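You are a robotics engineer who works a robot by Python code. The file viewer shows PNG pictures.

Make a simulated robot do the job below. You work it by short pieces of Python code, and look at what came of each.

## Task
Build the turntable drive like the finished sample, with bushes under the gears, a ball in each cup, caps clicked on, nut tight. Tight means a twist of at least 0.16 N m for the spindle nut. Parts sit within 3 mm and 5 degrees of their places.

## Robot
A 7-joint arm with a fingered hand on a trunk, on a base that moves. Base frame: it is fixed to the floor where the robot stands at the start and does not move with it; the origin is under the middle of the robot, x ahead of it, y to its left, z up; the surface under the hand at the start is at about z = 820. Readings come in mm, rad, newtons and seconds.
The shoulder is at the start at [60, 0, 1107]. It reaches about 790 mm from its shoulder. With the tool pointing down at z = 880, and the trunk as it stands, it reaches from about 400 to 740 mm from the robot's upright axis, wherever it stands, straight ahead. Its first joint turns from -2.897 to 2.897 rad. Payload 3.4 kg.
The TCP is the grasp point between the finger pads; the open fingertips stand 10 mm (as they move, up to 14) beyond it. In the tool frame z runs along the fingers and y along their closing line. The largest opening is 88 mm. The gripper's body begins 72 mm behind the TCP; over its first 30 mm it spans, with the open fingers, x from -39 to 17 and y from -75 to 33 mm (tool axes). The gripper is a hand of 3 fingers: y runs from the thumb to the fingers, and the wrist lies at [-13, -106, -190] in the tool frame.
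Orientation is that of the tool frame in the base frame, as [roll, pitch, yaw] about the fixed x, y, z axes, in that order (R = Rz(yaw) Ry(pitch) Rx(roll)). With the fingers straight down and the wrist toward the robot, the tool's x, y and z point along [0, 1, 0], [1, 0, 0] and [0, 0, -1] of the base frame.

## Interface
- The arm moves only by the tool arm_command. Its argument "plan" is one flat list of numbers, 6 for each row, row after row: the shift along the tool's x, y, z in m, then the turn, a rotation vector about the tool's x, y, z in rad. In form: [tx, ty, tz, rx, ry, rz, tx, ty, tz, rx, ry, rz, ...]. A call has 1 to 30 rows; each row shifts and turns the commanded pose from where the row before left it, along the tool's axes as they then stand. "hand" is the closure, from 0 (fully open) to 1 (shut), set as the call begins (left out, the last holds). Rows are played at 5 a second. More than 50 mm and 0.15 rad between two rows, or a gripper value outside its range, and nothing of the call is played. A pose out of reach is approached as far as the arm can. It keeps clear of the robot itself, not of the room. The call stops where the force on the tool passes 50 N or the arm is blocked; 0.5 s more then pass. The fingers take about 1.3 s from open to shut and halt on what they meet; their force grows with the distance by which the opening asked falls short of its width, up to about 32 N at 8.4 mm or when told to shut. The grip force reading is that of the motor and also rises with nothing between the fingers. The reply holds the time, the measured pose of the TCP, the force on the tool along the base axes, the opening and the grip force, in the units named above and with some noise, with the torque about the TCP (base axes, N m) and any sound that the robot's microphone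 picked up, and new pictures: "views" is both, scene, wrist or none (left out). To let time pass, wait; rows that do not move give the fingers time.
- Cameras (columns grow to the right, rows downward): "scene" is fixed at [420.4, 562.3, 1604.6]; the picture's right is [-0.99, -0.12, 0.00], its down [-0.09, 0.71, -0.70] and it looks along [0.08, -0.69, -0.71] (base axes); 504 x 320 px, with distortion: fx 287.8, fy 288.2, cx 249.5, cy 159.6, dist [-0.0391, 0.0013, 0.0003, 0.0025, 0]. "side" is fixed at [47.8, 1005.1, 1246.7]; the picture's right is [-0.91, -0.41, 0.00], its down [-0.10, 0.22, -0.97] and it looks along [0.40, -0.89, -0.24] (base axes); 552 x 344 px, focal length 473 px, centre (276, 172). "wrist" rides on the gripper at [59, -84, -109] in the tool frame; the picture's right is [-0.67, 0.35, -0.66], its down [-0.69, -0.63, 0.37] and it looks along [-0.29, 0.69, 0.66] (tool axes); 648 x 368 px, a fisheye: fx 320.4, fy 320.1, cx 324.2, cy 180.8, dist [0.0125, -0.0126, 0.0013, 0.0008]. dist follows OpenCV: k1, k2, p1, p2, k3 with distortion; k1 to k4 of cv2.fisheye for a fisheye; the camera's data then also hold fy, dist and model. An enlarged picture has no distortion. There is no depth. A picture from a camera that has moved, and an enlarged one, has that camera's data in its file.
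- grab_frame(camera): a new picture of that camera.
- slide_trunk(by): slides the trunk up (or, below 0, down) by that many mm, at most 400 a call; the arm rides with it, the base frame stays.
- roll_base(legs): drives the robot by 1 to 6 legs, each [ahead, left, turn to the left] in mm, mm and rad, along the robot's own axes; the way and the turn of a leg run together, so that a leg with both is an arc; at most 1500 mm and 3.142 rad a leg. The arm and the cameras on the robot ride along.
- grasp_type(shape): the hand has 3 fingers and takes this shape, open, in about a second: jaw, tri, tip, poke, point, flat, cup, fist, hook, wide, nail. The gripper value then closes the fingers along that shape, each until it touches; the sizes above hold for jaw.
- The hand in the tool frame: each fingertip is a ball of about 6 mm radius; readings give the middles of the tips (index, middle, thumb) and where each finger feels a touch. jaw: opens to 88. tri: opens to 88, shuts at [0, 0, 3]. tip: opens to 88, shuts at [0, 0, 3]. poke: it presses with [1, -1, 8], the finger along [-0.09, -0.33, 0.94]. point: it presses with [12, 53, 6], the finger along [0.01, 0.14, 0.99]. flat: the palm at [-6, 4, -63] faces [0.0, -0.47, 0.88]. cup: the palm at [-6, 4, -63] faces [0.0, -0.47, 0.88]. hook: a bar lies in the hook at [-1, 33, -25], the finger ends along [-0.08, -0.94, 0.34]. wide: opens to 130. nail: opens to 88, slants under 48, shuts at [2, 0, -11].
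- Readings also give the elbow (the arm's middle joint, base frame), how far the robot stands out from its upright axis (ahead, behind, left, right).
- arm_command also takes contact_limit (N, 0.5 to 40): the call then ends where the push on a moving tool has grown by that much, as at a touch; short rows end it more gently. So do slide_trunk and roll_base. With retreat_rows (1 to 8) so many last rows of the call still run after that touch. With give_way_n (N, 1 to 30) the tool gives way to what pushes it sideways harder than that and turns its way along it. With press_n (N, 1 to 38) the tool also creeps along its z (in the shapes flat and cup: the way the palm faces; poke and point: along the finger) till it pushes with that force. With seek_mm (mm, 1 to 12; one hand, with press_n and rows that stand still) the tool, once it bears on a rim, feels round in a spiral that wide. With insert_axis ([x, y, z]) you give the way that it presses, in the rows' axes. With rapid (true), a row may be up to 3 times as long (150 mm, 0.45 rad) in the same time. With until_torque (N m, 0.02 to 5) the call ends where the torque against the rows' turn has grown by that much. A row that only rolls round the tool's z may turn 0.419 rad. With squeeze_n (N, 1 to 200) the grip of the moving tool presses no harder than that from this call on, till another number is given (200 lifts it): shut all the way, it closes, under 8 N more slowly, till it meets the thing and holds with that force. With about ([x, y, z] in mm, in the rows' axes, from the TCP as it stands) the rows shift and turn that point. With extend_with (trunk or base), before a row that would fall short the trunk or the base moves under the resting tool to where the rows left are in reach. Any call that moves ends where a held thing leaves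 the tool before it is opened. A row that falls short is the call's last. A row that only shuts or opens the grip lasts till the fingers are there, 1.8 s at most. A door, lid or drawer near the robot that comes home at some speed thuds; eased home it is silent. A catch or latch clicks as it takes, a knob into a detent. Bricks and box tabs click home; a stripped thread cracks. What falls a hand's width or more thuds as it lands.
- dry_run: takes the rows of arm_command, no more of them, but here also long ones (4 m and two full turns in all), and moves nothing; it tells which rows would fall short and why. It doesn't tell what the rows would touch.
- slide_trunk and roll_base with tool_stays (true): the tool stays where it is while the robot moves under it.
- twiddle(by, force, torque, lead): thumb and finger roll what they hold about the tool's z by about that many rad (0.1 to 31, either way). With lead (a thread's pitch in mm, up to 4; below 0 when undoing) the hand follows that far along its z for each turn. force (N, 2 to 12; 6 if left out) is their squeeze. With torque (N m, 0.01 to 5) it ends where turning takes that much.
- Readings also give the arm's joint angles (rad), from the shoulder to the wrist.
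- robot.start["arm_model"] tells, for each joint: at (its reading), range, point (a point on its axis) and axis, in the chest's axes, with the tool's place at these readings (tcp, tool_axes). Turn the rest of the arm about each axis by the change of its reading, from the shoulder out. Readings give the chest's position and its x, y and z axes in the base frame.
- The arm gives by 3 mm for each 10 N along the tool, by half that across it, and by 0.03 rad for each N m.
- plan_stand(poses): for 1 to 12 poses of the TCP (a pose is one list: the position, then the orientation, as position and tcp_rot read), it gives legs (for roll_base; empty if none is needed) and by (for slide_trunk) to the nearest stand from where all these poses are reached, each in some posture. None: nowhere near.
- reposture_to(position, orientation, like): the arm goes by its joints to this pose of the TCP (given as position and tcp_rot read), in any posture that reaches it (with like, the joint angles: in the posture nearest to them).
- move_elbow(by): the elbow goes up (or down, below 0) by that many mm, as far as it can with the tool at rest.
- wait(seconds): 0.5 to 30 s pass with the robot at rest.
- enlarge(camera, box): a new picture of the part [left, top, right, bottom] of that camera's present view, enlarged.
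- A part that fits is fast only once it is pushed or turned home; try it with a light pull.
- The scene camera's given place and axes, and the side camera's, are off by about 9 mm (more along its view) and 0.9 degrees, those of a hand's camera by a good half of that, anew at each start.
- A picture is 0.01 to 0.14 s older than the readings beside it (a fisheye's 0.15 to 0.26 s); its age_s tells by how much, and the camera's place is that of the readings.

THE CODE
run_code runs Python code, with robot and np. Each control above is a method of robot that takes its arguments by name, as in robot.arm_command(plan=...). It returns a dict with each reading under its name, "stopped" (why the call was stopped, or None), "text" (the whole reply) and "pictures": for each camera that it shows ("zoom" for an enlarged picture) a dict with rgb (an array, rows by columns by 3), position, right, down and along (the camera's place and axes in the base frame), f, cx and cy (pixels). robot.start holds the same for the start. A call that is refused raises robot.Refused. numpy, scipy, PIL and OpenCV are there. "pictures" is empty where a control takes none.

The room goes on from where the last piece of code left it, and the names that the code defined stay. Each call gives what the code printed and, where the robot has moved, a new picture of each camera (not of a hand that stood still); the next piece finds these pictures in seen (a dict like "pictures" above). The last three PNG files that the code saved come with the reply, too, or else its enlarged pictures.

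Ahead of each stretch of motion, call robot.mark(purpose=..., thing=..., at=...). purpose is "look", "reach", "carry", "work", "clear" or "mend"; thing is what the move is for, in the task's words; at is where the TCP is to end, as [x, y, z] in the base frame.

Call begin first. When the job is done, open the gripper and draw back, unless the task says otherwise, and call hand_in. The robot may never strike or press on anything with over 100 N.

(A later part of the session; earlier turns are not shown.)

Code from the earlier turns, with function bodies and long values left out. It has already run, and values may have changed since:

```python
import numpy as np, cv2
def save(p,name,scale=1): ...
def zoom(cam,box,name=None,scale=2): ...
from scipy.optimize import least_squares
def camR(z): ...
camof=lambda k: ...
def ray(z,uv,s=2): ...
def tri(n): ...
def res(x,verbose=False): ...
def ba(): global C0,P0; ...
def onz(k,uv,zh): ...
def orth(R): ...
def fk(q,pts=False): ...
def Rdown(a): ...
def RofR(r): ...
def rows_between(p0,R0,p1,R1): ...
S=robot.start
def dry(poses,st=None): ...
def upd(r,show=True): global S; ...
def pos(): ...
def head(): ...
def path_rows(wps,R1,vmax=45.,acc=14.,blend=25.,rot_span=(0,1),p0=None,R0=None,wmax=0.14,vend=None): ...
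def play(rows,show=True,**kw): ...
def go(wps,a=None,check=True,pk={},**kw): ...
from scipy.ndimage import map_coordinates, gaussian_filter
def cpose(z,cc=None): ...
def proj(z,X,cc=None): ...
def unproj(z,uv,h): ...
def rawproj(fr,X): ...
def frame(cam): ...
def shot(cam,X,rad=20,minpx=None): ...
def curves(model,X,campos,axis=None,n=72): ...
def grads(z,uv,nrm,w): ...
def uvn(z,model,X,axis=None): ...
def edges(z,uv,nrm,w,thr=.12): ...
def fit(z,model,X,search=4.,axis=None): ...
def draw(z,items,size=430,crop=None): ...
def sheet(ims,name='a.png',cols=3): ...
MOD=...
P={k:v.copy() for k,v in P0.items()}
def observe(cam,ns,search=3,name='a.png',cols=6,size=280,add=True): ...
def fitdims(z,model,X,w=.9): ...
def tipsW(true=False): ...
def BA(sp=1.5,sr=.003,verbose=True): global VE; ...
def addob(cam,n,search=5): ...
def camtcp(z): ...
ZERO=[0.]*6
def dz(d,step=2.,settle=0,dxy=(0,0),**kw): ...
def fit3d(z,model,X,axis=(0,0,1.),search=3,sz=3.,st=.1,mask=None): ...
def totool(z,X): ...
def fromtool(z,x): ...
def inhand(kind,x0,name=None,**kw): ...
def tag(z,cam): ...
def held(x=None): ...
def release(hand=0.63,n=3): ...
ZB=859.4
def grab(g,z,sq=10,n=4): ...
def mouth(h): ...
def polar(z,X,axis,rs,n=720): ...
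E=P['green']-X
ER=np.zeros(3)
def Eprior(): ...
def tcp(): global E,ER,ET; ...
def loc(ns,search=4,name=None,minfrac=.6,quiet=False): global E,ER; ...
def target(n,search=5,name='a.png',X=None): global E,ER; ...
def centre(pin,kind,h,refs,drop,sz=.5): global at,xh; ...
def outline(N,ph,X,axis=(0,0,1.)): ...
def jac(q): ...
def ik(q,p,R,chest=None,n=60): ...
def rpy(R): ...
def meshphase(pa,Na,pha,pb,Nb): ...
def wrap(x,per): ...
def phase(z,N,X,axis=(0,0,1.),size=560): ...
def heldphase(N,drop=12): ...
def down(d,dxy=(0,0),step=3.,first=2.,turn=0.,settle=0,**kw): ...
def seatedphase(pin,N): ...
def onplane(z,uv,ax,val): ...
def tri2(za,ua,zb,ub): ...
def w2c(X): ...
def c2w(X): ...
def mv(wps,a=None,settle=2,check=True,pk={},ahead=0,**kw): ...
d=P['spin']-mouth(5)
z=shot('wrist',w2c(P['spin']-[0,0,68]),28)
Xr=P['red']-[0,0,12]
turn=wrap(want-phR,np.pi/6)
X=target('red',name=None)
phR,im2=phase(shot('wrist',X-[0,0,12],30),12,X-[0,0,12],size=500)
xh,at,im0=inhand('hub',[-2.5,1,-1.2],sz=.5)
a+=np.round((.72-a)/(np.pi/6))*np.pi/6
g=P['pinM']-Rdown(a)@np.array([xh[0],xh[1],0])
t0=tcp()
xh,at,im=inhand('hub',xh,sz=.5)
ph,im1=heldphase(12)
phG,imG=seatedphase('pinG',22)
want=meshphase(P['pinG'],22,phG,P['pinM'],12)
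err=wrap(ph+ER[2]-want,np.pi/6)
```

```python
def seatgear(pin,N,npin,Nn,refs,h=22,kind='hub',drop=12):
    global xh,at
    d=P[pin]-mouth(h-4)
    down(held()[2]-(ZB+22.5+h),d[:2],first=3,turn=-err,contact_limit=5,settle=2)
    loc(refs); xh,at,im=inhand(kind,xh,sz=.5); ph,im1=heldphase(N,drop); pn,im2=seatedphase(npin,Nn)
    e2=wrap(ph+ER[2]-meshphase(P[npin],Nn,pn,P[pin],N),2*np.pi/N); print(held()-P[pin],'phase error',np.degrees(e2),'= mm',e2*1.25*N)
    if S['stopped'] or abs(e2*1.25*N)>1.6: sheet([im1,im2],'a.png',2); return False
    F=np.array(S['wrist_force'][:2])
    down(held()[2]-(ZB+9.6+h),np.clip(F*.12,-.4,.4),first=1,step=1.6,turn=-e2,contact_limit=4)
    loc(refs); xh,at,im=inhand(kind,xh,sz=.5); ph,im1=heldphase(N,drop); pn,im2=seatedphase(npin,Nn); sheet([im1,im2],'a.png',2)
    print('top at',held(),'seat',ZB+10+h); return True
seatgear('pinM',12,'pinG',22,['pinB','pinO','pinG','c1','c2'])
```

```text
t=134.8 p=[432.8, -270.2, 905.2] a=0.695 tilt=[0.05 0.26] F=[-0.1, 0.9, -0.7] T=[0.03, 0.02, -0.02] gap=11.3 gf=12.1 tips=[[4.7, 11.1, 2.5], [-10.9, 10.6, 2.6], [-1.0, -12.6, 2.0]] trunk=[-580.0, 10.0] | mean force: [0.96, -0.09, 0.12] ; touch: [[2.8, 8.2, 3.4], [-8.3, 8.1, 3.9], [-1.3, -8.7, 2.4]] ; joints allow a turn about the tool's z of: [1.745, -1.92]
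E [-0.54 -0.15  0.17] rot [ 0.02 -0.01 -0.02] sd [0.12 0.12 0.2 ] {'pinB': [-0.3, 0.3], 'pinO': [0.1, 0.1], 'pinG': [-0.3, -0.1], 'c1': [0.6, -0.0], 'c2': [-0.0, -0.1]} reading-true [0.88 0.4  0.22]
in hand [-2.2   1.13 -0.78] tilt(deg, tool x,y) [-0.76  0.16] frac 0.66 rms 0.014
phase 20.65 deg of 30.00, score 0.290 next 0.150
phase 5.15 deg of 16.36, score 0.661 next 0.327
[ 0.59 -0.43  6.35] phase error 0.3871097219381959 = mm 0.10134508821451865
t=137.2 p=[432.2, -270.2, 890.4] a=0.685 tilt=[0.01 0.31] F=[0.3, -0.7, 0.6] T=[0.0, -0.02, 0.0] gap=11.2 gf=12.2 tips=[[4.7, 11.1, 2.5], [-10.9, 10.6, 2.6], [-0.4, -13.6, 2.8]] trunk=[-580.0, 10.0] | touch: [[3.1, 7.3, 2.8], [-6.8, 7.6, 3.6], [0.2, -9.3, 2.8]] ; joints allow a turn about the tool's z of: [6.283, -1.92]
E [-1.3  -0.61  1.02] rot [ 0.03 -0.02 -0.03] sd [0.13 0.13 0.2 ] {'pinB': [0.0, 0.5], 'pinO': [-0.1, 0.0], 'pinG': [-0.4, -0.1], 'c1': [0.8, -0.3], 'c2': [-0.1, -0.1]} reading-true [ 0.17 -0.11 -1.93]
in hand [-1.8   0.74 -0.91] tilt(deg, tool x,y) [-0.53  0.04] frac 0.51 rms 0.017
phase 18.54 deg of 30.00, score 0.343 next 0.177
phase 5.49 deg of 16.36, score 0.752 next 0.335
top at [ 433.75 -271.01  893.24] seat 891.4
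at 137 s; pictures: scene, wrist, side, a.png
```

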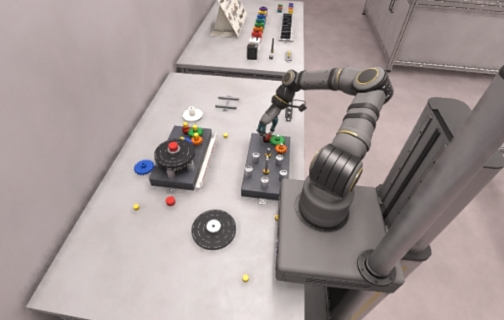

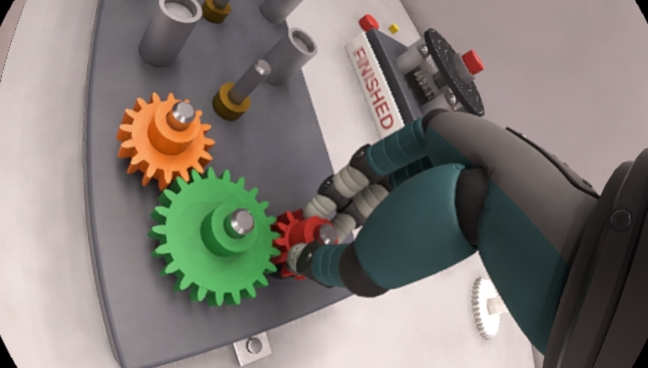

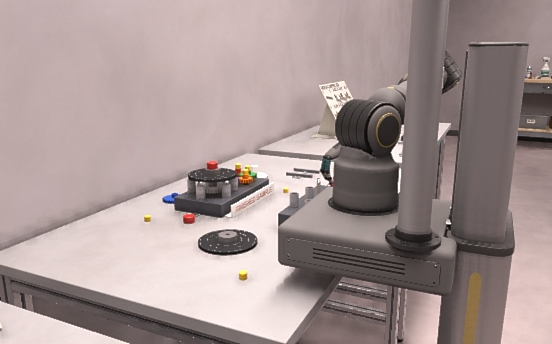

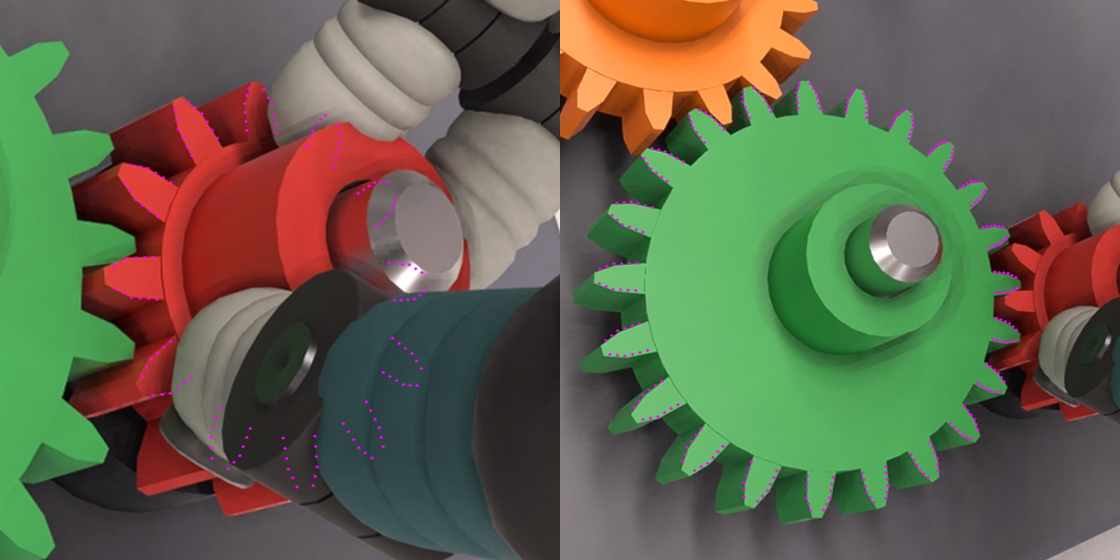

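```python
robot.mark(purpose='clear',thing='red gear',at=[434,-271,930])
release(0.65)
loc(['pinB','pinO','pinG','pinM','c1','c2'])
def hubz(pin,h=22,kind='hub'):
    X=w2c(P[pin]*[1,1,0]+[0,0,ZB+10+h]); z=shot('wrist',X,22); best=[]
    for dzz in np.arange(-3,3.01,.2):
        uv,nrm,I=uvn(z,MOD[kind][:1],X+[0,0,dzz]); best.append((np.minimum(grads(z,uv,nrm,1.)[1].mean(1),.6).mean(),dzz))
    b=max(best); print(pin,'hub height error %.1f (score %.2f)'%(b[1],b[0])); return draw(z,[(MOD[kind][:1],X+[0,0,b[1]])],size=400)
ims=[hubz(p) for p in('pinM','pinG','pinO')]; sheet(ims,'b.png')
phO,im=seatedphase('pinO',16); want=meshphase(P['pinO'],16,phO,P['pinB'],28)
a=-0.75; g=P['blue']-Rdown(a)@np.array([-2.5,0.8,0]); t0=tcp()
robot.mark(purpose='reach',thing='blue gear',at=[875,-104,840])
mv([[t0[0],t0[1],965],[640,-170,990],[g[0],g[1],985],[g[0],g[1],865]],a=a,pk=dict(blend=[35,70,40],rot_span=(.1,.72)),ahead=26)
X=target('blue',name=None); print(tcp()-g,S['joint angles'])
phB,im2=phase(shot('wrist',X-[0,0,12],50),28,X-[0,0,12],size=600); sheet([im2],'a.png',1)
z=shot('side',tcp()+[-40,0,50],110); save(z,'c.png',1.5)
```

```text
t=138.9 p=[432.2, -270.3, 890.5] a=0.685 tilt=[-0.03  0.27] F=[0.1, -0.5, 0.1] T=[0.02, 0.01, 0.0] gap=29.4 gf=0.1 tips=[[4.6, 20.9, 3.1], [-9.8, 22.1, 4.0], [0.1, -22.1, 3.4]] trunk=[-580.0, 10.0] | mean force: [0.39, 0.12, 0.15] ; joints allow a turn about the tool's z of: [6.283, -1.92]
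E [-1.16 -0.67 -0.44] rot [ 0.03 -0.01 -0.04] sd [0.11 0.09 0.15] {'pinB': [-0.0, 0.5], 'pinO': [-0.1, -0.1], 'pinG': [-0.3, 0.1], 'pinM': [-0.2, -0.2], 'c1': [0.7, -0.1], 'c2': [0.0, -0.2]} reading-true [ 0.03 -0.08 -0.46]
pinM hub height error -0.2 (score 0.49)
pinG hub height error 0.2 (score 0.32)
pinO hub height error 0.0 (score 0.39)
phase 13.38 deg of 22.50, score 0.639 next 0.265
t=144.3 p=[873.8, -99.1, 864.1] a=-0.747 tilt=[ 0.02 -0.02] F=[-0.5, 0.3, 0.5] T=[0.02, -0.05, -0.02] gap=29.5 gf=0.1 tips=[[4.6, 20.9, 3.1], [-9.8, 22.1, 4.0], [0.1, -22.1, 3.4]] trunk=[-580.0, 10.0] | mean force: [0.0, 0.1, 0.07] ; joints allow a turn about the tool's z of: [0.349, -1.047]
blue E [ 0.88  0.15 -0.35] frac 0.86 rms 0.013 reading-true [-1.28 -0.9  -0.11]
[-0.71  3.67 22.62] [0.195, 1.175, -0.068, 0.906, -0.504, 0.55, 0.909]
phase 0.57 deg of 12.86, score 0.621 next 0.282
at 144 s; pictures: scene, wrist, side, b.png, a.png, c.png
```

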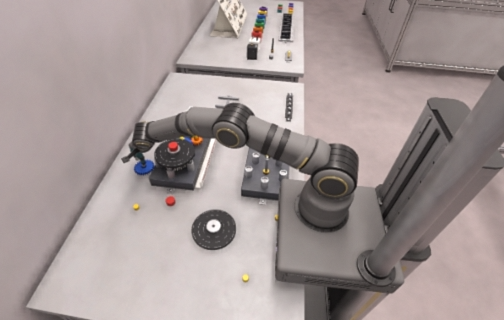

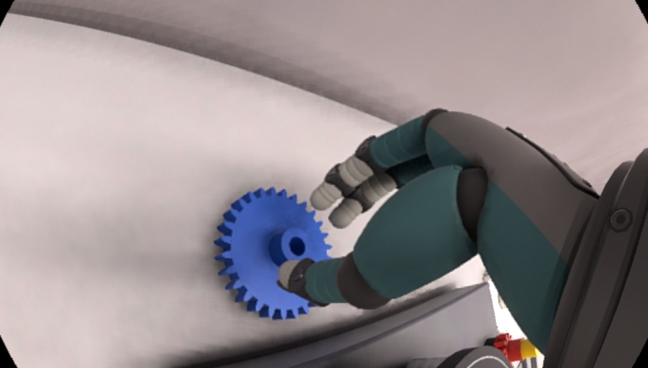

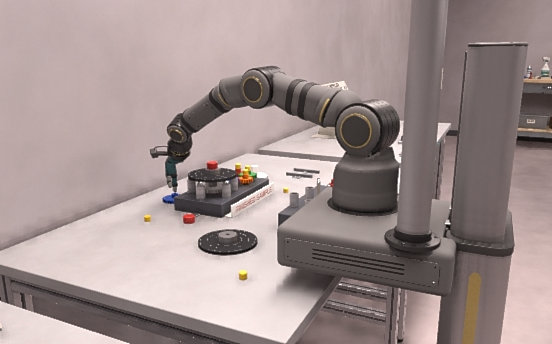

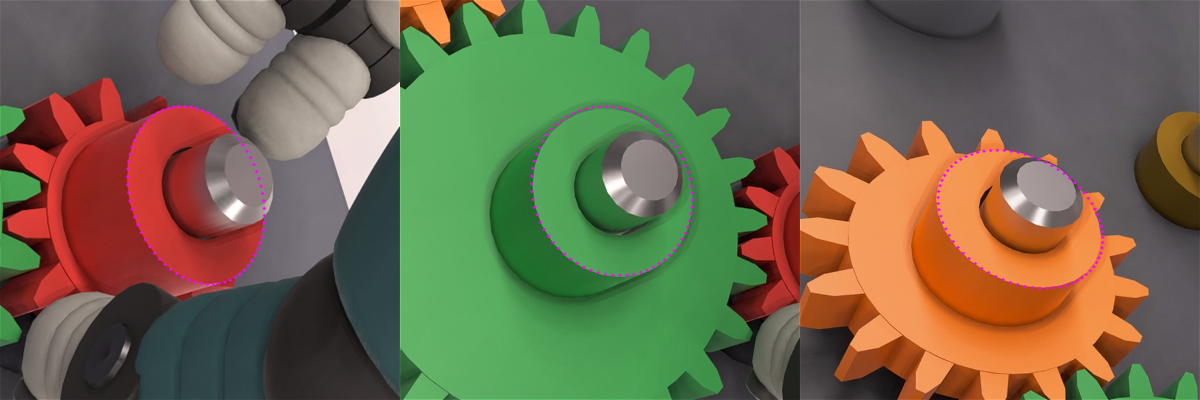

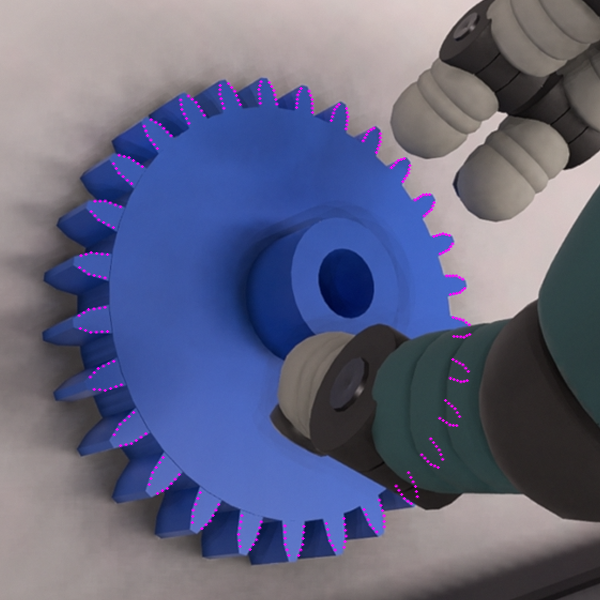

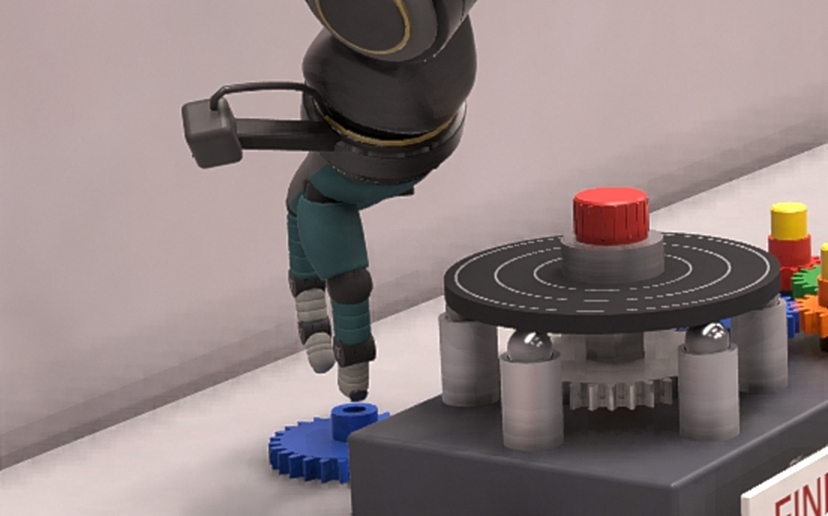

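```python
def grab(g,z,sq=10,n=4):
    t0=tcp(); mv([[g[0],g[1],t0[2]-8],[g[0],g[1],z]],settle=0,pk=dict(acc=7,blend=4))
    play([ZERO]*n,hand=1.0,squeeze_n=sq)
grab(g,840.4,sq=13)
xh,at,im0=inhand('hub',[-2.5,1,-1.2],sz=.5)
assert S['grip_force']>5 and S['finger_gap']>7
ph,im1=heldphase(28); per=2*np.pi/28
a=head()+wrap(want-ph,per); a+=np.round((0.0-a)/per)*per; print(a)
robot.mark(purpose='carry',thing='blue gear',at=[423,-184,890])
g=P['pinB']-Rdown(a)@np.array([xh[0],xh[1],0]); t0=tcp()
mv([[t0[0],t0[1],995],[620,-180,990],[g[0],g[1],965],[g[0],g[1],931]],a=a,pk=dict(blend=[40,70,28],rot_span=(.3,.85)),ahead=42)
loc(['c1','c2','c3','c4','c5','pinO','pinG','pinM','spin'],name='a.png')
xh,at,im=inhand('hub',xh,sz=.5); ph,im1=heldphase(28); phO,imG=seatedphase('pinO',16); sheet([im1,imG],'b.png',2)
want=meshphase(P['pinO'],16,phO,P['pinB'],28); err=wrap(ph+ER[2]-want,per)
print('mouth - pin',mouth(22)-P['pinB'],'phase error',np.degrees(err),S['joint angles'])
```

```text
t=145.4 p=[874.3, -101.9, 840.5] a=-0.747 tilt=[ 0.11 -0.1 ] F=[0.0, 0.2, -0.4] T=[0.0, -0.01, -0.04] gap=29.5 gf=0.0 tips=[[4.6, 20.9, 3.1], [-9.8, 22.1, 4.0], [0.1, -22.1, 3.4]] trunk=[-580.0, 10.0] | joints allow a turn about the tool's z of: [0.349, -1.047]
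t=147.1 p=[874.2, -101.8, 840.3] a=-0.747 tilt=[ 0.11 -0.1 ] F=[0.6, -0.4, -0.2] T=[0.01, -0.02, 0.0] gap=11.9 gf=9.2 tips=[[5.5, 12.7, 2.7], [-10.6, 12.4, 3.4], [1.6, -11.6, 2.7]] trunk=[-580.0, 10.0] | mean force: [0.1, -0.06, -0.05] ; touch: [[3.6, 9.4, 3.5], [-6.8, 9.4, 4.5], [0.4, -7.7, 3.1]] ; joints allow a turn about the tool's z of: [0.349, -1.047]
in hand [-1.88  1.47 -0.74] tilt(deg, tool x,y) [-0.31  0.82] frac 0.67 rms 0.013
phase 9.13 deg of 12.86, score 0.562 next 0.284
0.004856858114409057
t=151.8 p=[420.8, -185.4, 932.4] a=0.002 tilt=[-0.38  0.11] F=[0.6, 0.0, -0.9] T=[0.01, 0.0, 0.0] gap=12.5 gf=9.5 tips=[[5.4, 12.1, 3.2], [-9.2, 12.2, 3.3], [-0.1, -12.2, 2.5]] trunk=[-580.0, 10.0] | mean force: [-0.11, -0.12, -0.41] ; touch: [[2.8, 9.0, 2.8], [-7.3, 9.1, 2.0], [-0.5, -9.2, 2.8]] ; joints allow a turn about the tool's z of: [0.524, 0.0]
E [-1.56  0.13 -0.36] rot [ 0.   -0.06  0.02] sd [0.06 0.06 0.07] {'c1': [0.5, -0.1], 'c2': [-0.1, 0.0], 'c3': [0.4, -0.2], 'c4': [0.7, 0.4], 'c5': [-0.6, -0.1], 'pinO': [-0.0, -0.1], 'pinG': [-0.3, 0.2], 'pinM': [0.0, 0.1], 'spin': [-0.6, -0.1]} reading-true [ 0.52 -1.88  0.68]
in hand [-2.48  1.08 -0.37] tilt(deg, tool x,y) [-2.29  0.55] frac 0.57 rms 0.015
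phase 1.06 deg of 12.86, score 0.626 next 0.322
phase 13.55 deg of 22.50, score 0.511 next 0.311
mouth - pin [-1.97 -1.27 10.76] phase error 0.43989056918314084 [2.623, 0.665, 1.351, 2.342, -0.042, 0.487, -1.342]
at 152 s; pictures: scene, wrist, side, a.png, b.png
```

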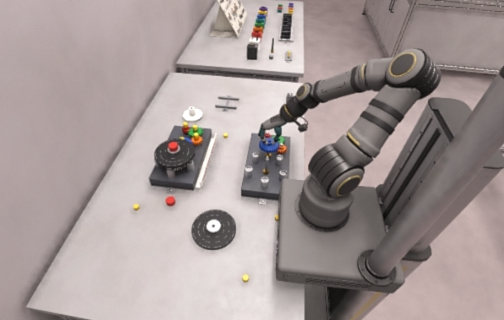

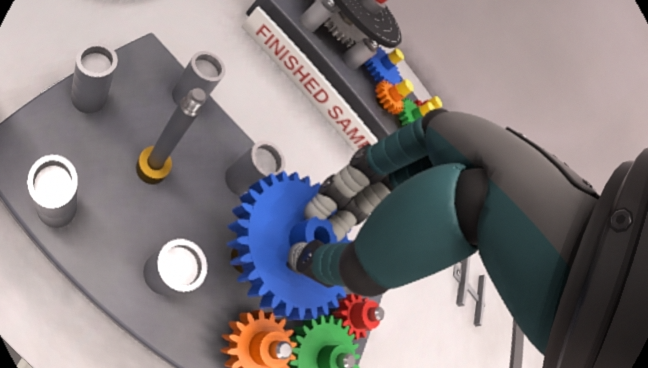

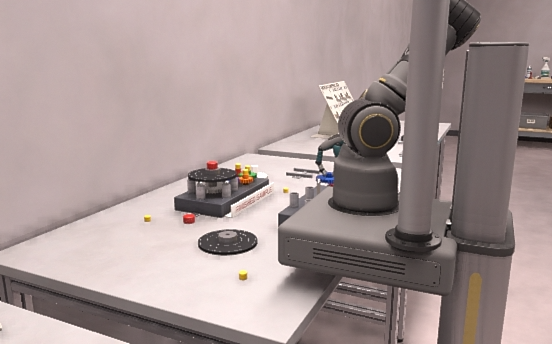

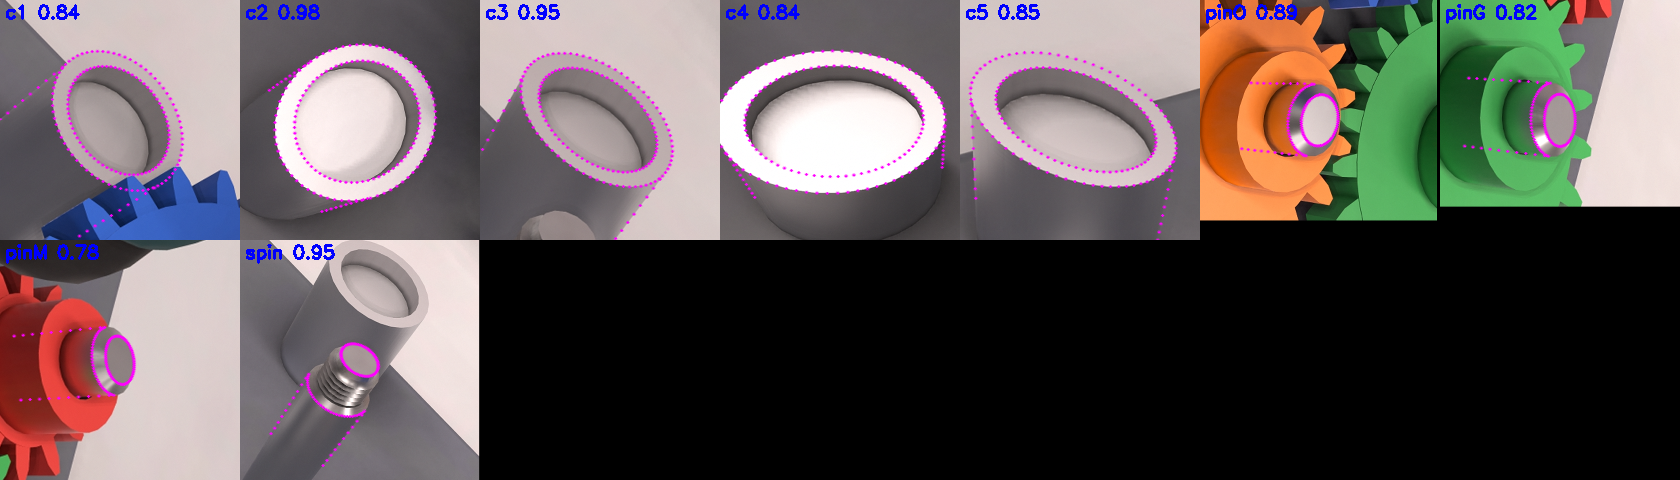

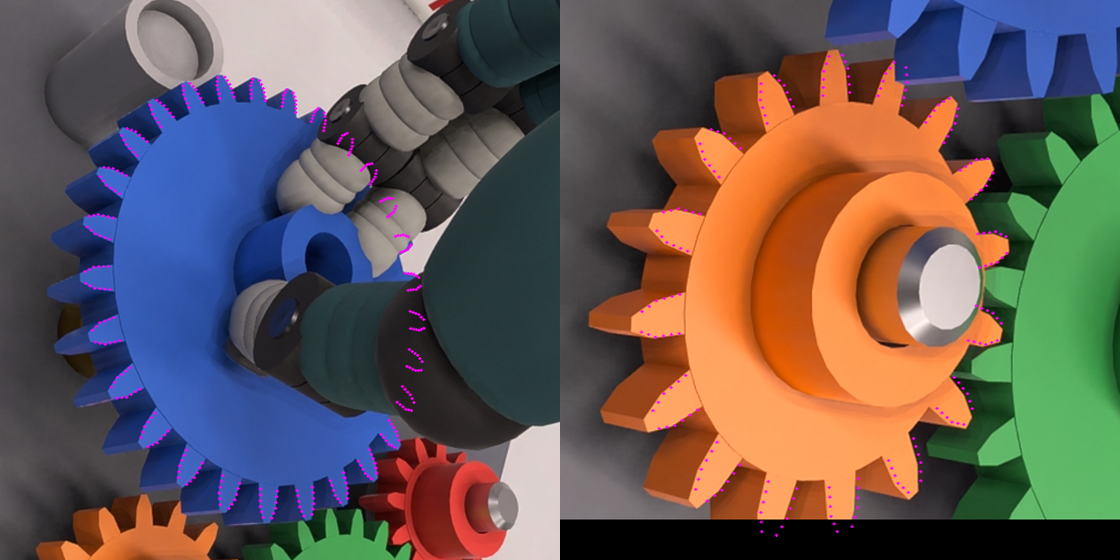

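```python
refs=['c2','c3','c4','pinO','pinG','spin']
d=centre('pinB','hub',22,refs,7)
assert np.hypot(*d[:2])<1.6
ph,_=heldphase(28); err=wrap(ph+ER[2]-want,per)
seatgear('pinB',28,'pinO',16,refs)
```

```text
t=152.8 p=[424.5, -183.6, 924.8] a=0.002 tilt=[-0.32  0.11] F=[0.2, -0.6, -0.8] T=[0.01, 0.0, -0.02] gap=12.5 gf=9.1 tips=[[5.4, 12.1, 3.2], [-9.2, 12.2, 3.3], [-0.1, -12.2, 2.5]] trunk=[-580.0, 10.0] | mean force: [-0.22, -0.38, -0.42] ; touch: [[2.6, 8.9, 2.6], [-6.8, 9.0, 2.8], [-0.3, -9.1, 2.8]] ; joints allow a turn about the tool's z of: [0.524, 0.0]
E [-0.96 -0.49  0.6 ] rot [-0.01  0.01 -0.13] sd [0.07 0.06 0.12] {'c2': [-0.1, 0.0], 'c3': [0.5, 0.4], 'c4': [0.0, -0.3], 'pinO': [-0.0, 0.2], 'spin': [-0.2, -0.2]} reading-true [ 0.87 -0.78 -0.62]
in hand [-2.65  1.27 -0.13] tilt(deg, tool x,y) [-2.18  0.34] frac 0.56 rms 0.015
mouth - pin [ 1.69 -0.8   4.22]
Traceback (most recent call last):
  File "code61", line 4, in <module>
    assert np.hypot(*d[:2])<1.6
           ^^^^^^^^^^^^^^^^^^^^
AssertionError
at 153 s; pictures: scene, wrist, side, 667_zoom.png, 668_zoom.png, 669_zoom.png
```

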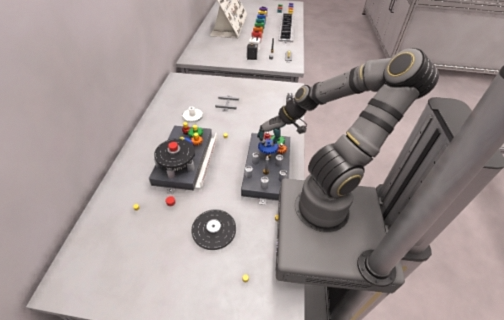

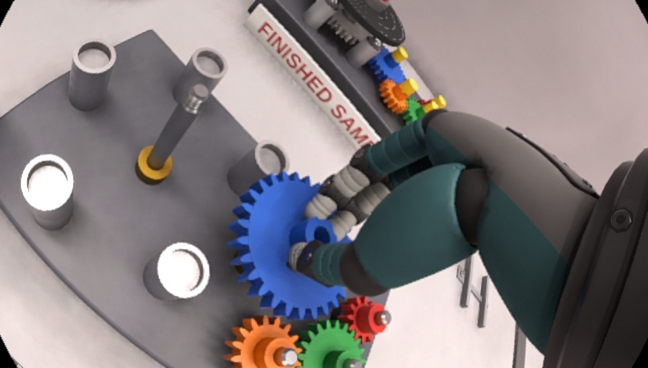

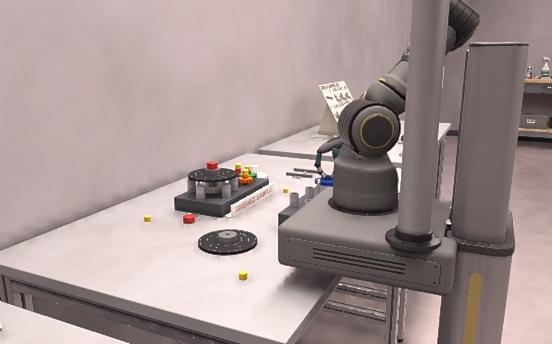

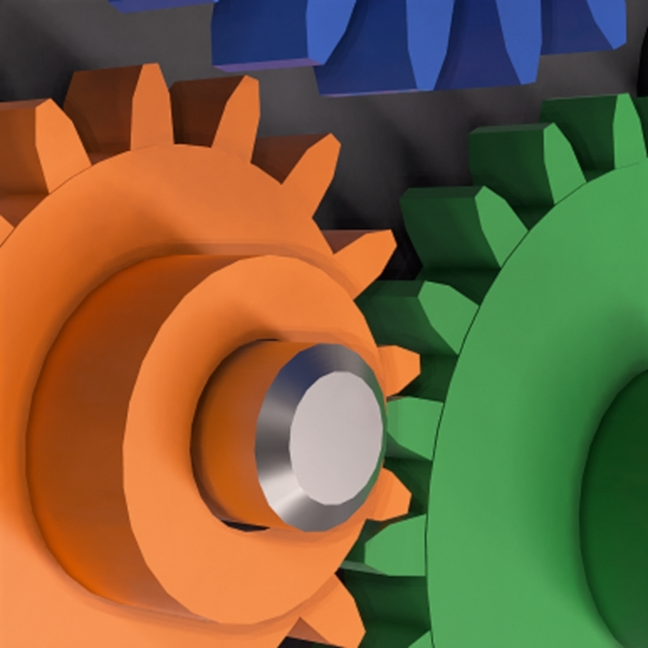

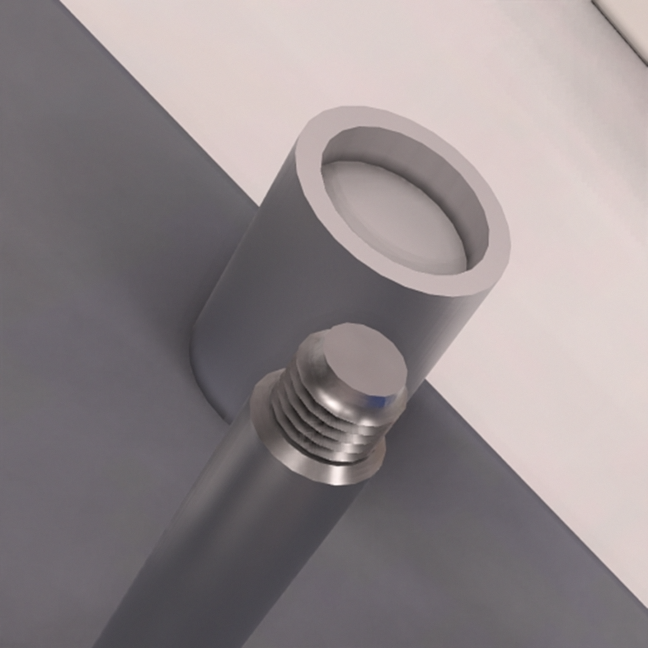

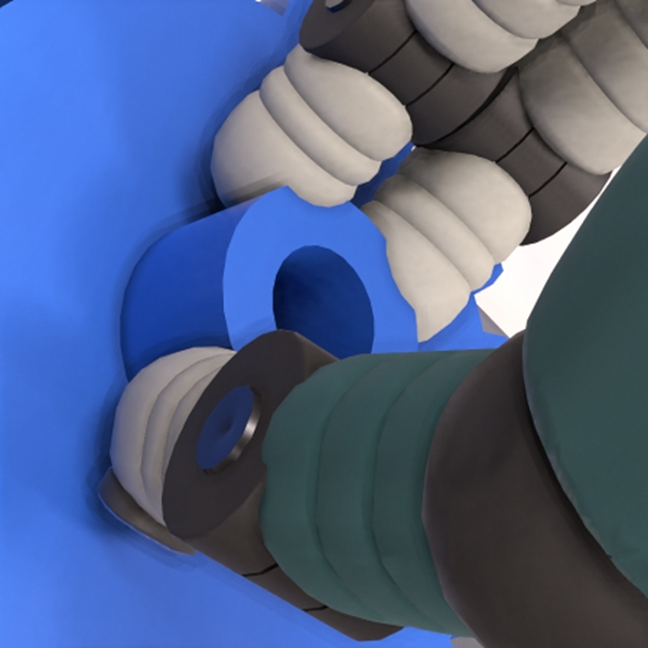

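```python
def seatgear(pin,N,npin,Nn,refs,h=22,kind='hub',drop=12,gain=.75):
    global xh,at
    d=P[pin]-mouth(h-4)
    down(held()[2]-(ZB+22.5+h),d[:2]*gain,first=1.5,turn=-err,contact_limit=5,settle=2)
    loc(refs); xh,at,im=inhand(kind,xh,sz=.5); ph,im1=heldphase(N,drop); pn,im2=seatedphase(npin,Nn)
    e2=wrap(ph+ER[2]-meshphase(P[npin],Nn,pn,P[pin],N),2*np.pi/N); print(held()-P[pin],'phase error',np.degrees(e2),'= mm',e2*1.25*N)
    if S['stopped'] or abs(e2*1.25*N)>2.2: sheet([im1,im2],'a.png',2); return False
    F=np.array(S['wrist_force'][:2])
    down(held()[2]-(ZB+9.4+h),np.clip(F*.12,-.4,.4),first=1,step=1.6,turn=-e2,contact_limit=4)
    loc(refs); xh,at,im=inhand(kind,xh,sz=.5); ph,im1=heldphase(N,drop); pn,im2=seatedphase(npin,Nn); sheet([im1,im2],'a.png',2)
    print('top at',held(),'seat',ZB+10+h); return True
ph,_=heldphase(28); err=wrap(ph+ER[2]-want,per); print(np.degrees(err))
seatgear('pinB',28,'pinO',16,refs)
```

```text
phase 1.22 deg of 12.86, score 0.620 next 0.323
0.4471014458080732
t=155.0 p=[423.8, -182.4, 905.3] a=0.002 tilt=[-0.32  0.11] F=[-0.6, -0.5, -0.1] T=[0.02, -0.02, 0.02] gap=12.5 gf=9.3 tips=[[5.4, 12.1, 3.2], [-9.2, 12.2, 3.3], [-0.1, -12.2, 2.5]] trunk=[-580.0, 10.0] | mean force: [-0.59, -0.05, -0.5] ; touch: [[3.1, 9.1, 3.3], [-7.0, 9.2, 2.7], [-0.8, -8.7, 3.1]] ; joints allow a turn about the tool's z of: [0.524, 0.0]
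E [-0.95 -0.92  0.45] rot [-0.05  0.02 -0.07] sd [0.06 0.05 0.11] {'c2': [0.0, 0.1], 'c3': [0.1, 0.8], 'c4': [0.2, -0.4], 'pinO': [0.2, 0.4], 'spin': [-0.8, -0.5]} reading-true [ 1.53 -0.73  0.91]
in hand [-2.45  0.93 -0.47] tilt(deg, tool x,y) [-2.03  0.62] frac 0.59 rms 0.017
phase 0.77 deg of 12.86, score 0.622 next 0.320
phase 13.80 deg of 22.50, score 0.447 next 0.278
[ 0.2  -0.28  5.5 ] phase error 0.14151857354942463 = mm 0.08644877714071263
t=157.5 p=[421.3, -180.9, 891.2] a=-0.007 tilt=[-0.21  0.  ] F=[0.1, 0.7, 1.1] T=[-0.07, 0.0, 0.02] gap=12.5 gf=9.0 tips=[[5.4, 12.1, 3.2], [-9.2, 12.2, 3.3], [0.5, -13.3, 2.6]] trunk=[-580.0, 10.0] | touch: [[2.9, 9.3, 2.8], [-6.2, 9.1, 3.0], [0.3, -8.8, 2.6]] ; joints allow a turn about the tool's z of: [0.524, -3.142]
E [-0.87 -0.91 -0.21] rot [-0.   -0.01  0.01] sd [0.06 0.04 0.09] {'c2': [0.1, 0.2], 'c3': [0.0, -0.2], 'c4': [0.1, 0.1], 'pinO': [-0.1, 0.0], 'spin': [-0.1, -0.1]} reading-true [-0.88  0.83  0.04]
in hand [-2.33  1.04 -0.29] tilt(deg, tool x,y) [-1.39  0.29] frac 0.47 rms 0.030
phase 12.07 deg of 12.86, score 0.581 next 0.342
phase 14.49 deg of 22.50, score 0.398 next 0.240
top at [ 423.2  -184.07  891.44] seat 891.4
at 157 s; pictures: scene, wrist, side, a.png
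```

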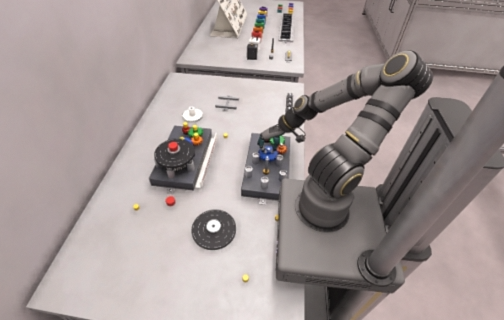

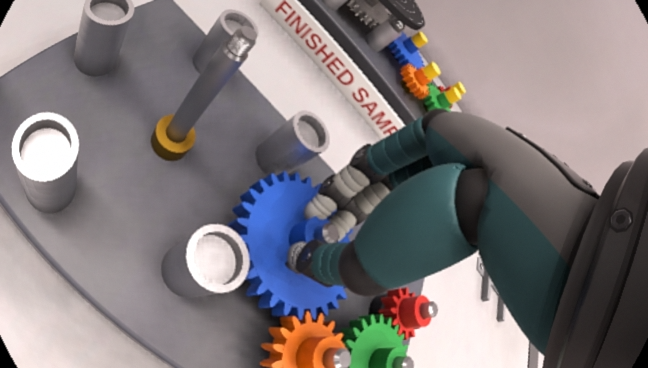

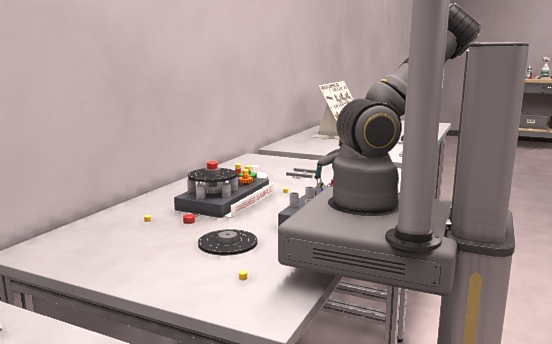

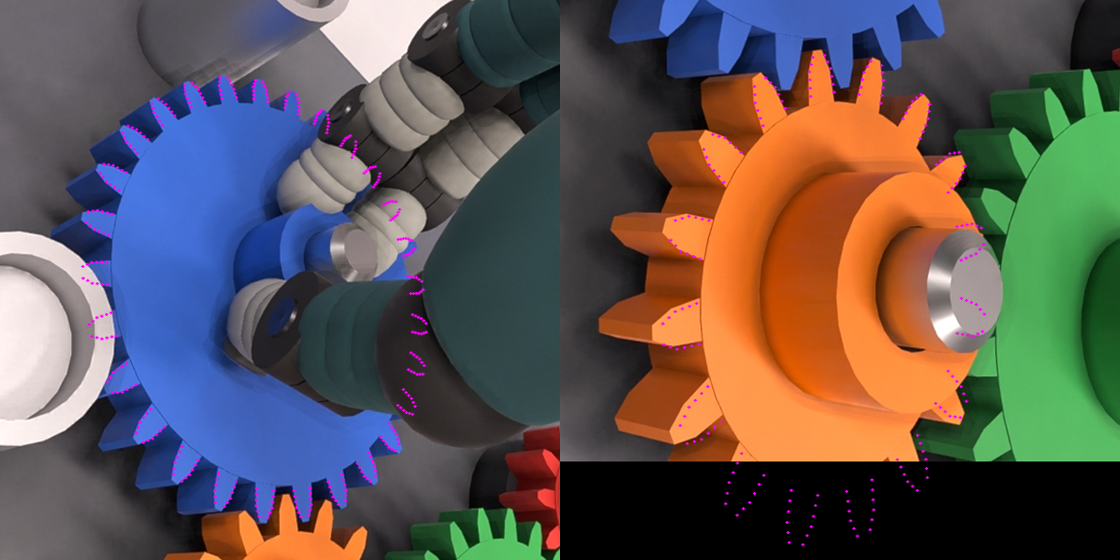

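```python
robot.mark(purpose='clear',thing='blue gear',at=[423,-184,940])
release(0.63)
loc(refs); sheet([hubz('pinB')],'a.png',1); phB,im=seatedphase('pinB',28)
robot.mark(purpose='reach',thing='white gear',at=[773,-432,856])
t0=tcp()
mv([[t0[0],t0[1],975],[600,-140,1000],[800,-45,1000]],a=-0.2,settle=0,pk=dict(blend=[40,60],rot_span=(.2,1)))
r=upd(robot.roll_base(legs=[[-123,0,0],[0,-385,0]])); print(r['robot x, y, heading'],r['chest position'],r['stands out'],r['joint angles'])
```

```text
t=159.2 p=[421.3, -180.9, 890.9] a=-0.007 tilt=[-0.21  0.  ] F=[-0.2, 0.3, -0.2] T=[0.04, 0.0, 0.0] gap=31.2 gf=0.0 tips=[[5.0, 22.2, 2.7], [-8.5, 22.1, 3.1], [-0.5, -23.7, 3.5]] trunk=[-580.0, 10.0] | mean force: [-0.01, -0.07, 0.26] ; joints allow a turn about the tool's z of: [0.524, -3.142]
E [-0.86 -0.72 -0.4 ] rot [-0.01 -0.01  0.02] sd [0.06 0.04 0.09] {'c2': [0.0, 0.1], 'c3': [0.0, -0.1], 'c4': [0.1, 0.1], 'pinO': [0.0, -0.0], 'spin': [-0.2, -0.1]} reading-true [-0.87  0.74  0.26]
pinB hub height error 0.0 (score 0.40)
phase 11.84 deg of 12.86, score 0.567 next 0.322
t=162.8 p=[800.4, -45.5, 1000.2] a=-0.196 tilt=[-0.16  0.26] F=[0.5, -0.3, 0.0] T=[-0.03, 0.0, -0.03] gap=31.2 gf=0.1 tips=[[5.0, 22.2, 2.7], [-8.5, 22.1, 3.1], [-0.5, -23.7, 3.5]] trunk=[-580.0, 10.0] | joints allow a turn about the tool's z of: [1.745, -1.396]
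t=166.2 p=[676.1, -431.5, 999.7] a=-0.195 tilt=[-0.06  0.19] F=[-0.6, -0.2, 0.5] T=[-0.05, 0.01, 0.05] gap=31.2 gf=0.1 tips=[[5.0, 22.2, 2.7], [-8.5, 22.1, 3.1], [-0.5, -23.7, 3.5]] trunk=[-580.0, 10.0] | 
[79.9, -304.7, -0.002] [76.8, -300.3, 1107.4] [651.0, 258.0, 250.0, 250.0] [0.562, 0.571, 0.377, 1.543, -0.318, 0.431, 0.136]
at 166 s; pictures: scene, wrist, side, a.png
```

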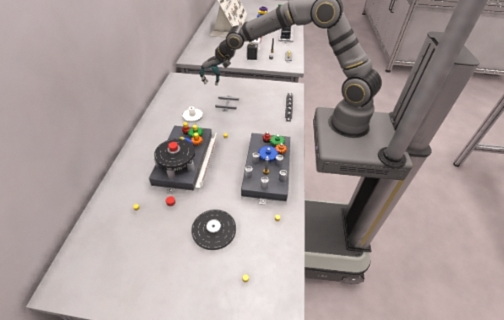

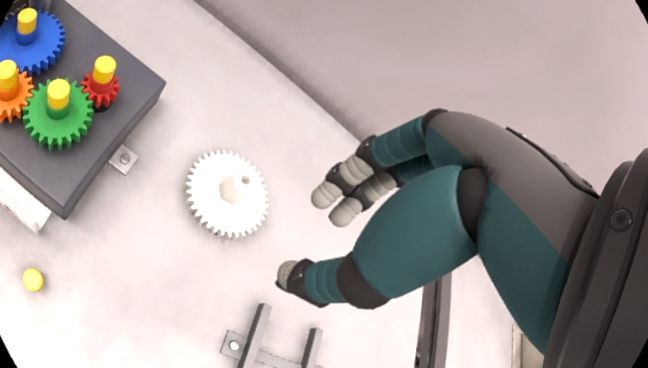

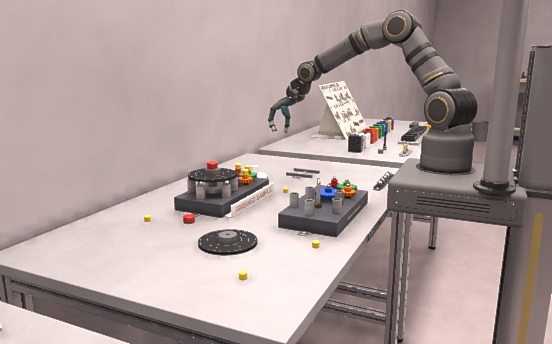

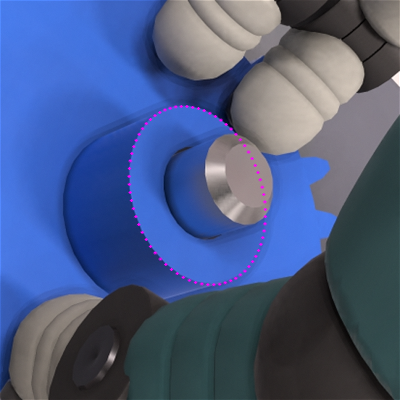

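```python
def hexpts(X,ph,af,axis=(0,0,1.),n=9):
    axis=np.array(axis,float); e1=np.array([1.,0,0])-axis*axis[0]; e1/=np.linalg.norm(e1); e2=np.cross(axis,e1); P_=[];T_=[]
    for k in range(6):
        t=ph+k*np.pi/3; u=np.cos(t)*e1+np.sin(t)*e2; v=-np.sin(t)*e1+np.cos(t)*e2
        P_.append(X+u*af/2+np.outer(np.linspace(-.42,.42,n)*af/np.sqrt(3),v)); T_.append(np.tile(v,(n,1)))
    return np.vstack(P_),np.vstack(T_)
def hexfit(z,X,afs=(22,),axis=(0,0,1.)):
    best=[]
    for af in afs:
        for ph in np.radians(np.arange(0,60,.5)):
            p_,t_=hexpts(X,ph,af,axis); uv=proj(z,p_); t=proj(z,p_+.01*t_)-uv; t/=np.linalg.norm(t,axis=1)[:,None]
            best.append((np.minimum(grads(z,uv,np.c_[t[:,1],-t[:,0]],1.5)[1].mean(1),.5).mean(),ph,af))
    b=max(best); print('hex flat normal %.1f deg, across flats %.1f, score %.2f'%(np.degrees(b[1]),b[2],b[0])); return b[1],draw(z,[hexpts(X,b[1],b[2],axis)[0]],size=560,crop=(X,22))
loc(['white','capA'],name=None); X=w2c(P['white']); z=shot('wrist',X,22); X,_=fit(z,MOD['hole'],X,2)
hx,im0=hexfit(z,X,np.arange(19,25,.5))
z=shot('wrist',X-[0,0,34],60); ph,im1=phase(z,36,X-[0,0,34]); sheet([im0,im1],'a.png',2)
```

```text
E [ 0.05 -2.76 -0.47] rot [-0.02 -0.    0.02] sd [0.22 0.23 0.25] {'white': [-0.1, -0.1], 'capA': [0.1, 0.1]} reading-true [-0.14  2.31  0.67]
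hex flat normal 4.5 deg, across flats 24.0, score 0.37
phase 4.43 deg of 10.00, score 0.776 next 0.360
at 166 s; pictures: a.png
```

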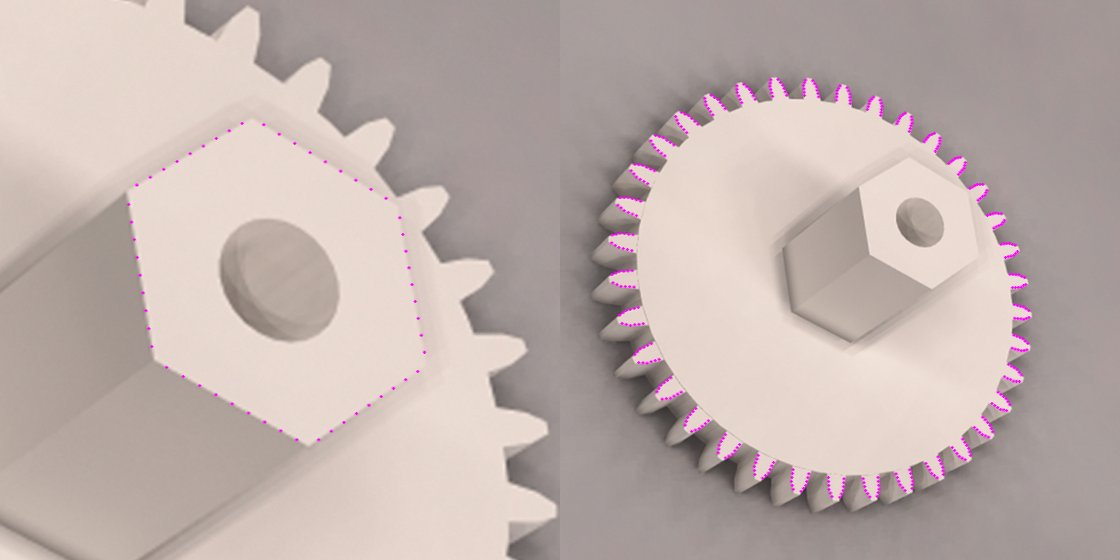

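```python
def fitwhite(X,axis,ph,sz=.7,size=620):
    """pose of the white gear from bore, hexagon and teeth (picture frame); ph: a flat's normal"""
    z1=shot('wrist',X,22); z2=shot('wrist',X-np.array(axis)*34,62); X0=np.array(X); X,_=fit(z1,MOD['hole'],X,3,np.array(axis,float))
    ax=lambda x:np.r_[x[3:5],1]/np.linalg.norm(np.r_[x[3:5],1])
    def geo(x):
        out=[]
        for z,(p_,t_) in ((z1,curves(MOD['hole'],x[:3],cpose(z1)[0],ax(x))[:2]),(z1,hexpts(x[:3],x[5],24.,ax(x))),(z2,outline(36,x[5],x[:3]-ax(x)*34,ax(x)))):
            uv=proj(z,p_); t=proj(z,p_+.01*t_)-uv; t/=np.linalg.norm(t,axis=1)[:,None]; out.append((z,uv,np.c_[t[:,1],-t[:,0]],z['f']/((p_[0]-cpose(z)[0])@cpose(z)[1][:,2])))
        return out
    x=np.r_[X,np.array(axis[:2])/axis[2],ph]; best=[]
    for tx in np.radians(np.arange(-4,4.1,1)):
        for ty in np.radians(np.arange(-4,4.1,1)):
            for dp in np.radians(np.arange(-4,4.1,1)):
                y=x+np.r_[0,0,0,tx,ty,dp]; z,uv,nn,ppm=geo(y)[2]
                if 'gm' not in z:
                    grads(z,uv[:2],nn[:2],1.); gy,gx=np.gradient(z['g'].sum(2)); z['gm']=(gaussian_filter(np.minimum(np.hypot(gx,gy),.6),1.2))
                best.append((map_coordinates(z['gm'],[uv[:,1]-.5,uv[:,0]-.5],order=1).mean(),tuple(y)))
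    x=np.array(max(best)[1])
    for wm in (.9,.6,.45):
        G=geo(x); tg=[]
        for z,uv,nn,ppm in G:
            off,ok=edges(z,uv,nn,max(2,wm*ppm),.08); tg.append((uv+nn*off[:,None],ok))
        def f(x): return np.concatenate([((uv-t)*nn).sum(1)[ok]/ppm/sg for (z,uv,nn,ppm),(t,ok),sg in zip(geo(x),tg,(.05,.06,.15))]+[[(x[2]-X0[2])/sz]])
        x=least_squares(f,x,loss='cauchy',x_scale=[1,1,1,.02,.02,.02]).x
    print('frac',[round(float(t[1].mean()),2) for t in tg],'phase',np.degrees(x[5]))
    return x[:3],ax(x),x[5],draw(z2,[outline(36,x[5],x[:3]-ax(x)*34,ax(x))[0],hexpts(x[:3],x[5],24.,ax(x))[0]],size=size,crop=(x[:3]-ax(x)*30,58))
a=np.radians(4.45); g=P['white']-Rdown(a)@np.array([-2,0.6,0])
mv([[g[0],g[1],950],[g[0],g[1],886]],a=a,pk=dict(blend=55),hand=0.57,ahead=28)
tcp(); X,axw,phW,im=fitwhite(P['white']-E,(0,0,1.),a); E=P['white']-X; print('E',E,axw,tcp()-g); sheet([im],'a.png',1)
```

```text
t=168.1 p=[773.5, -427.8, 886.4] a=0.080 tilt=[0.03 0.06] F=[0.6, 0.7, -0.2] T=[0.01, 0.0, -0.03] gap=36.4 gf=0.0 tips=[[5.3, 25.3, 3.4], [-8.5, 25.3, 2.6], [0.2, -26.0, 2.5]] trunk=[-580.0, 10.0] | mean force: [0.13, -0.19, -0.24] ; joints allow a turn about the tool's z of: [1.047, -0.175]
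frac [1.0, 0.67, 0.67] phase 4.418786970605046
E [-0.91  0.18  0.5 ] [ 0. -0.  1.] [ 0.51  1.8  23.48]
at 168 s; pictures: scene, wrist, side, a.png
```

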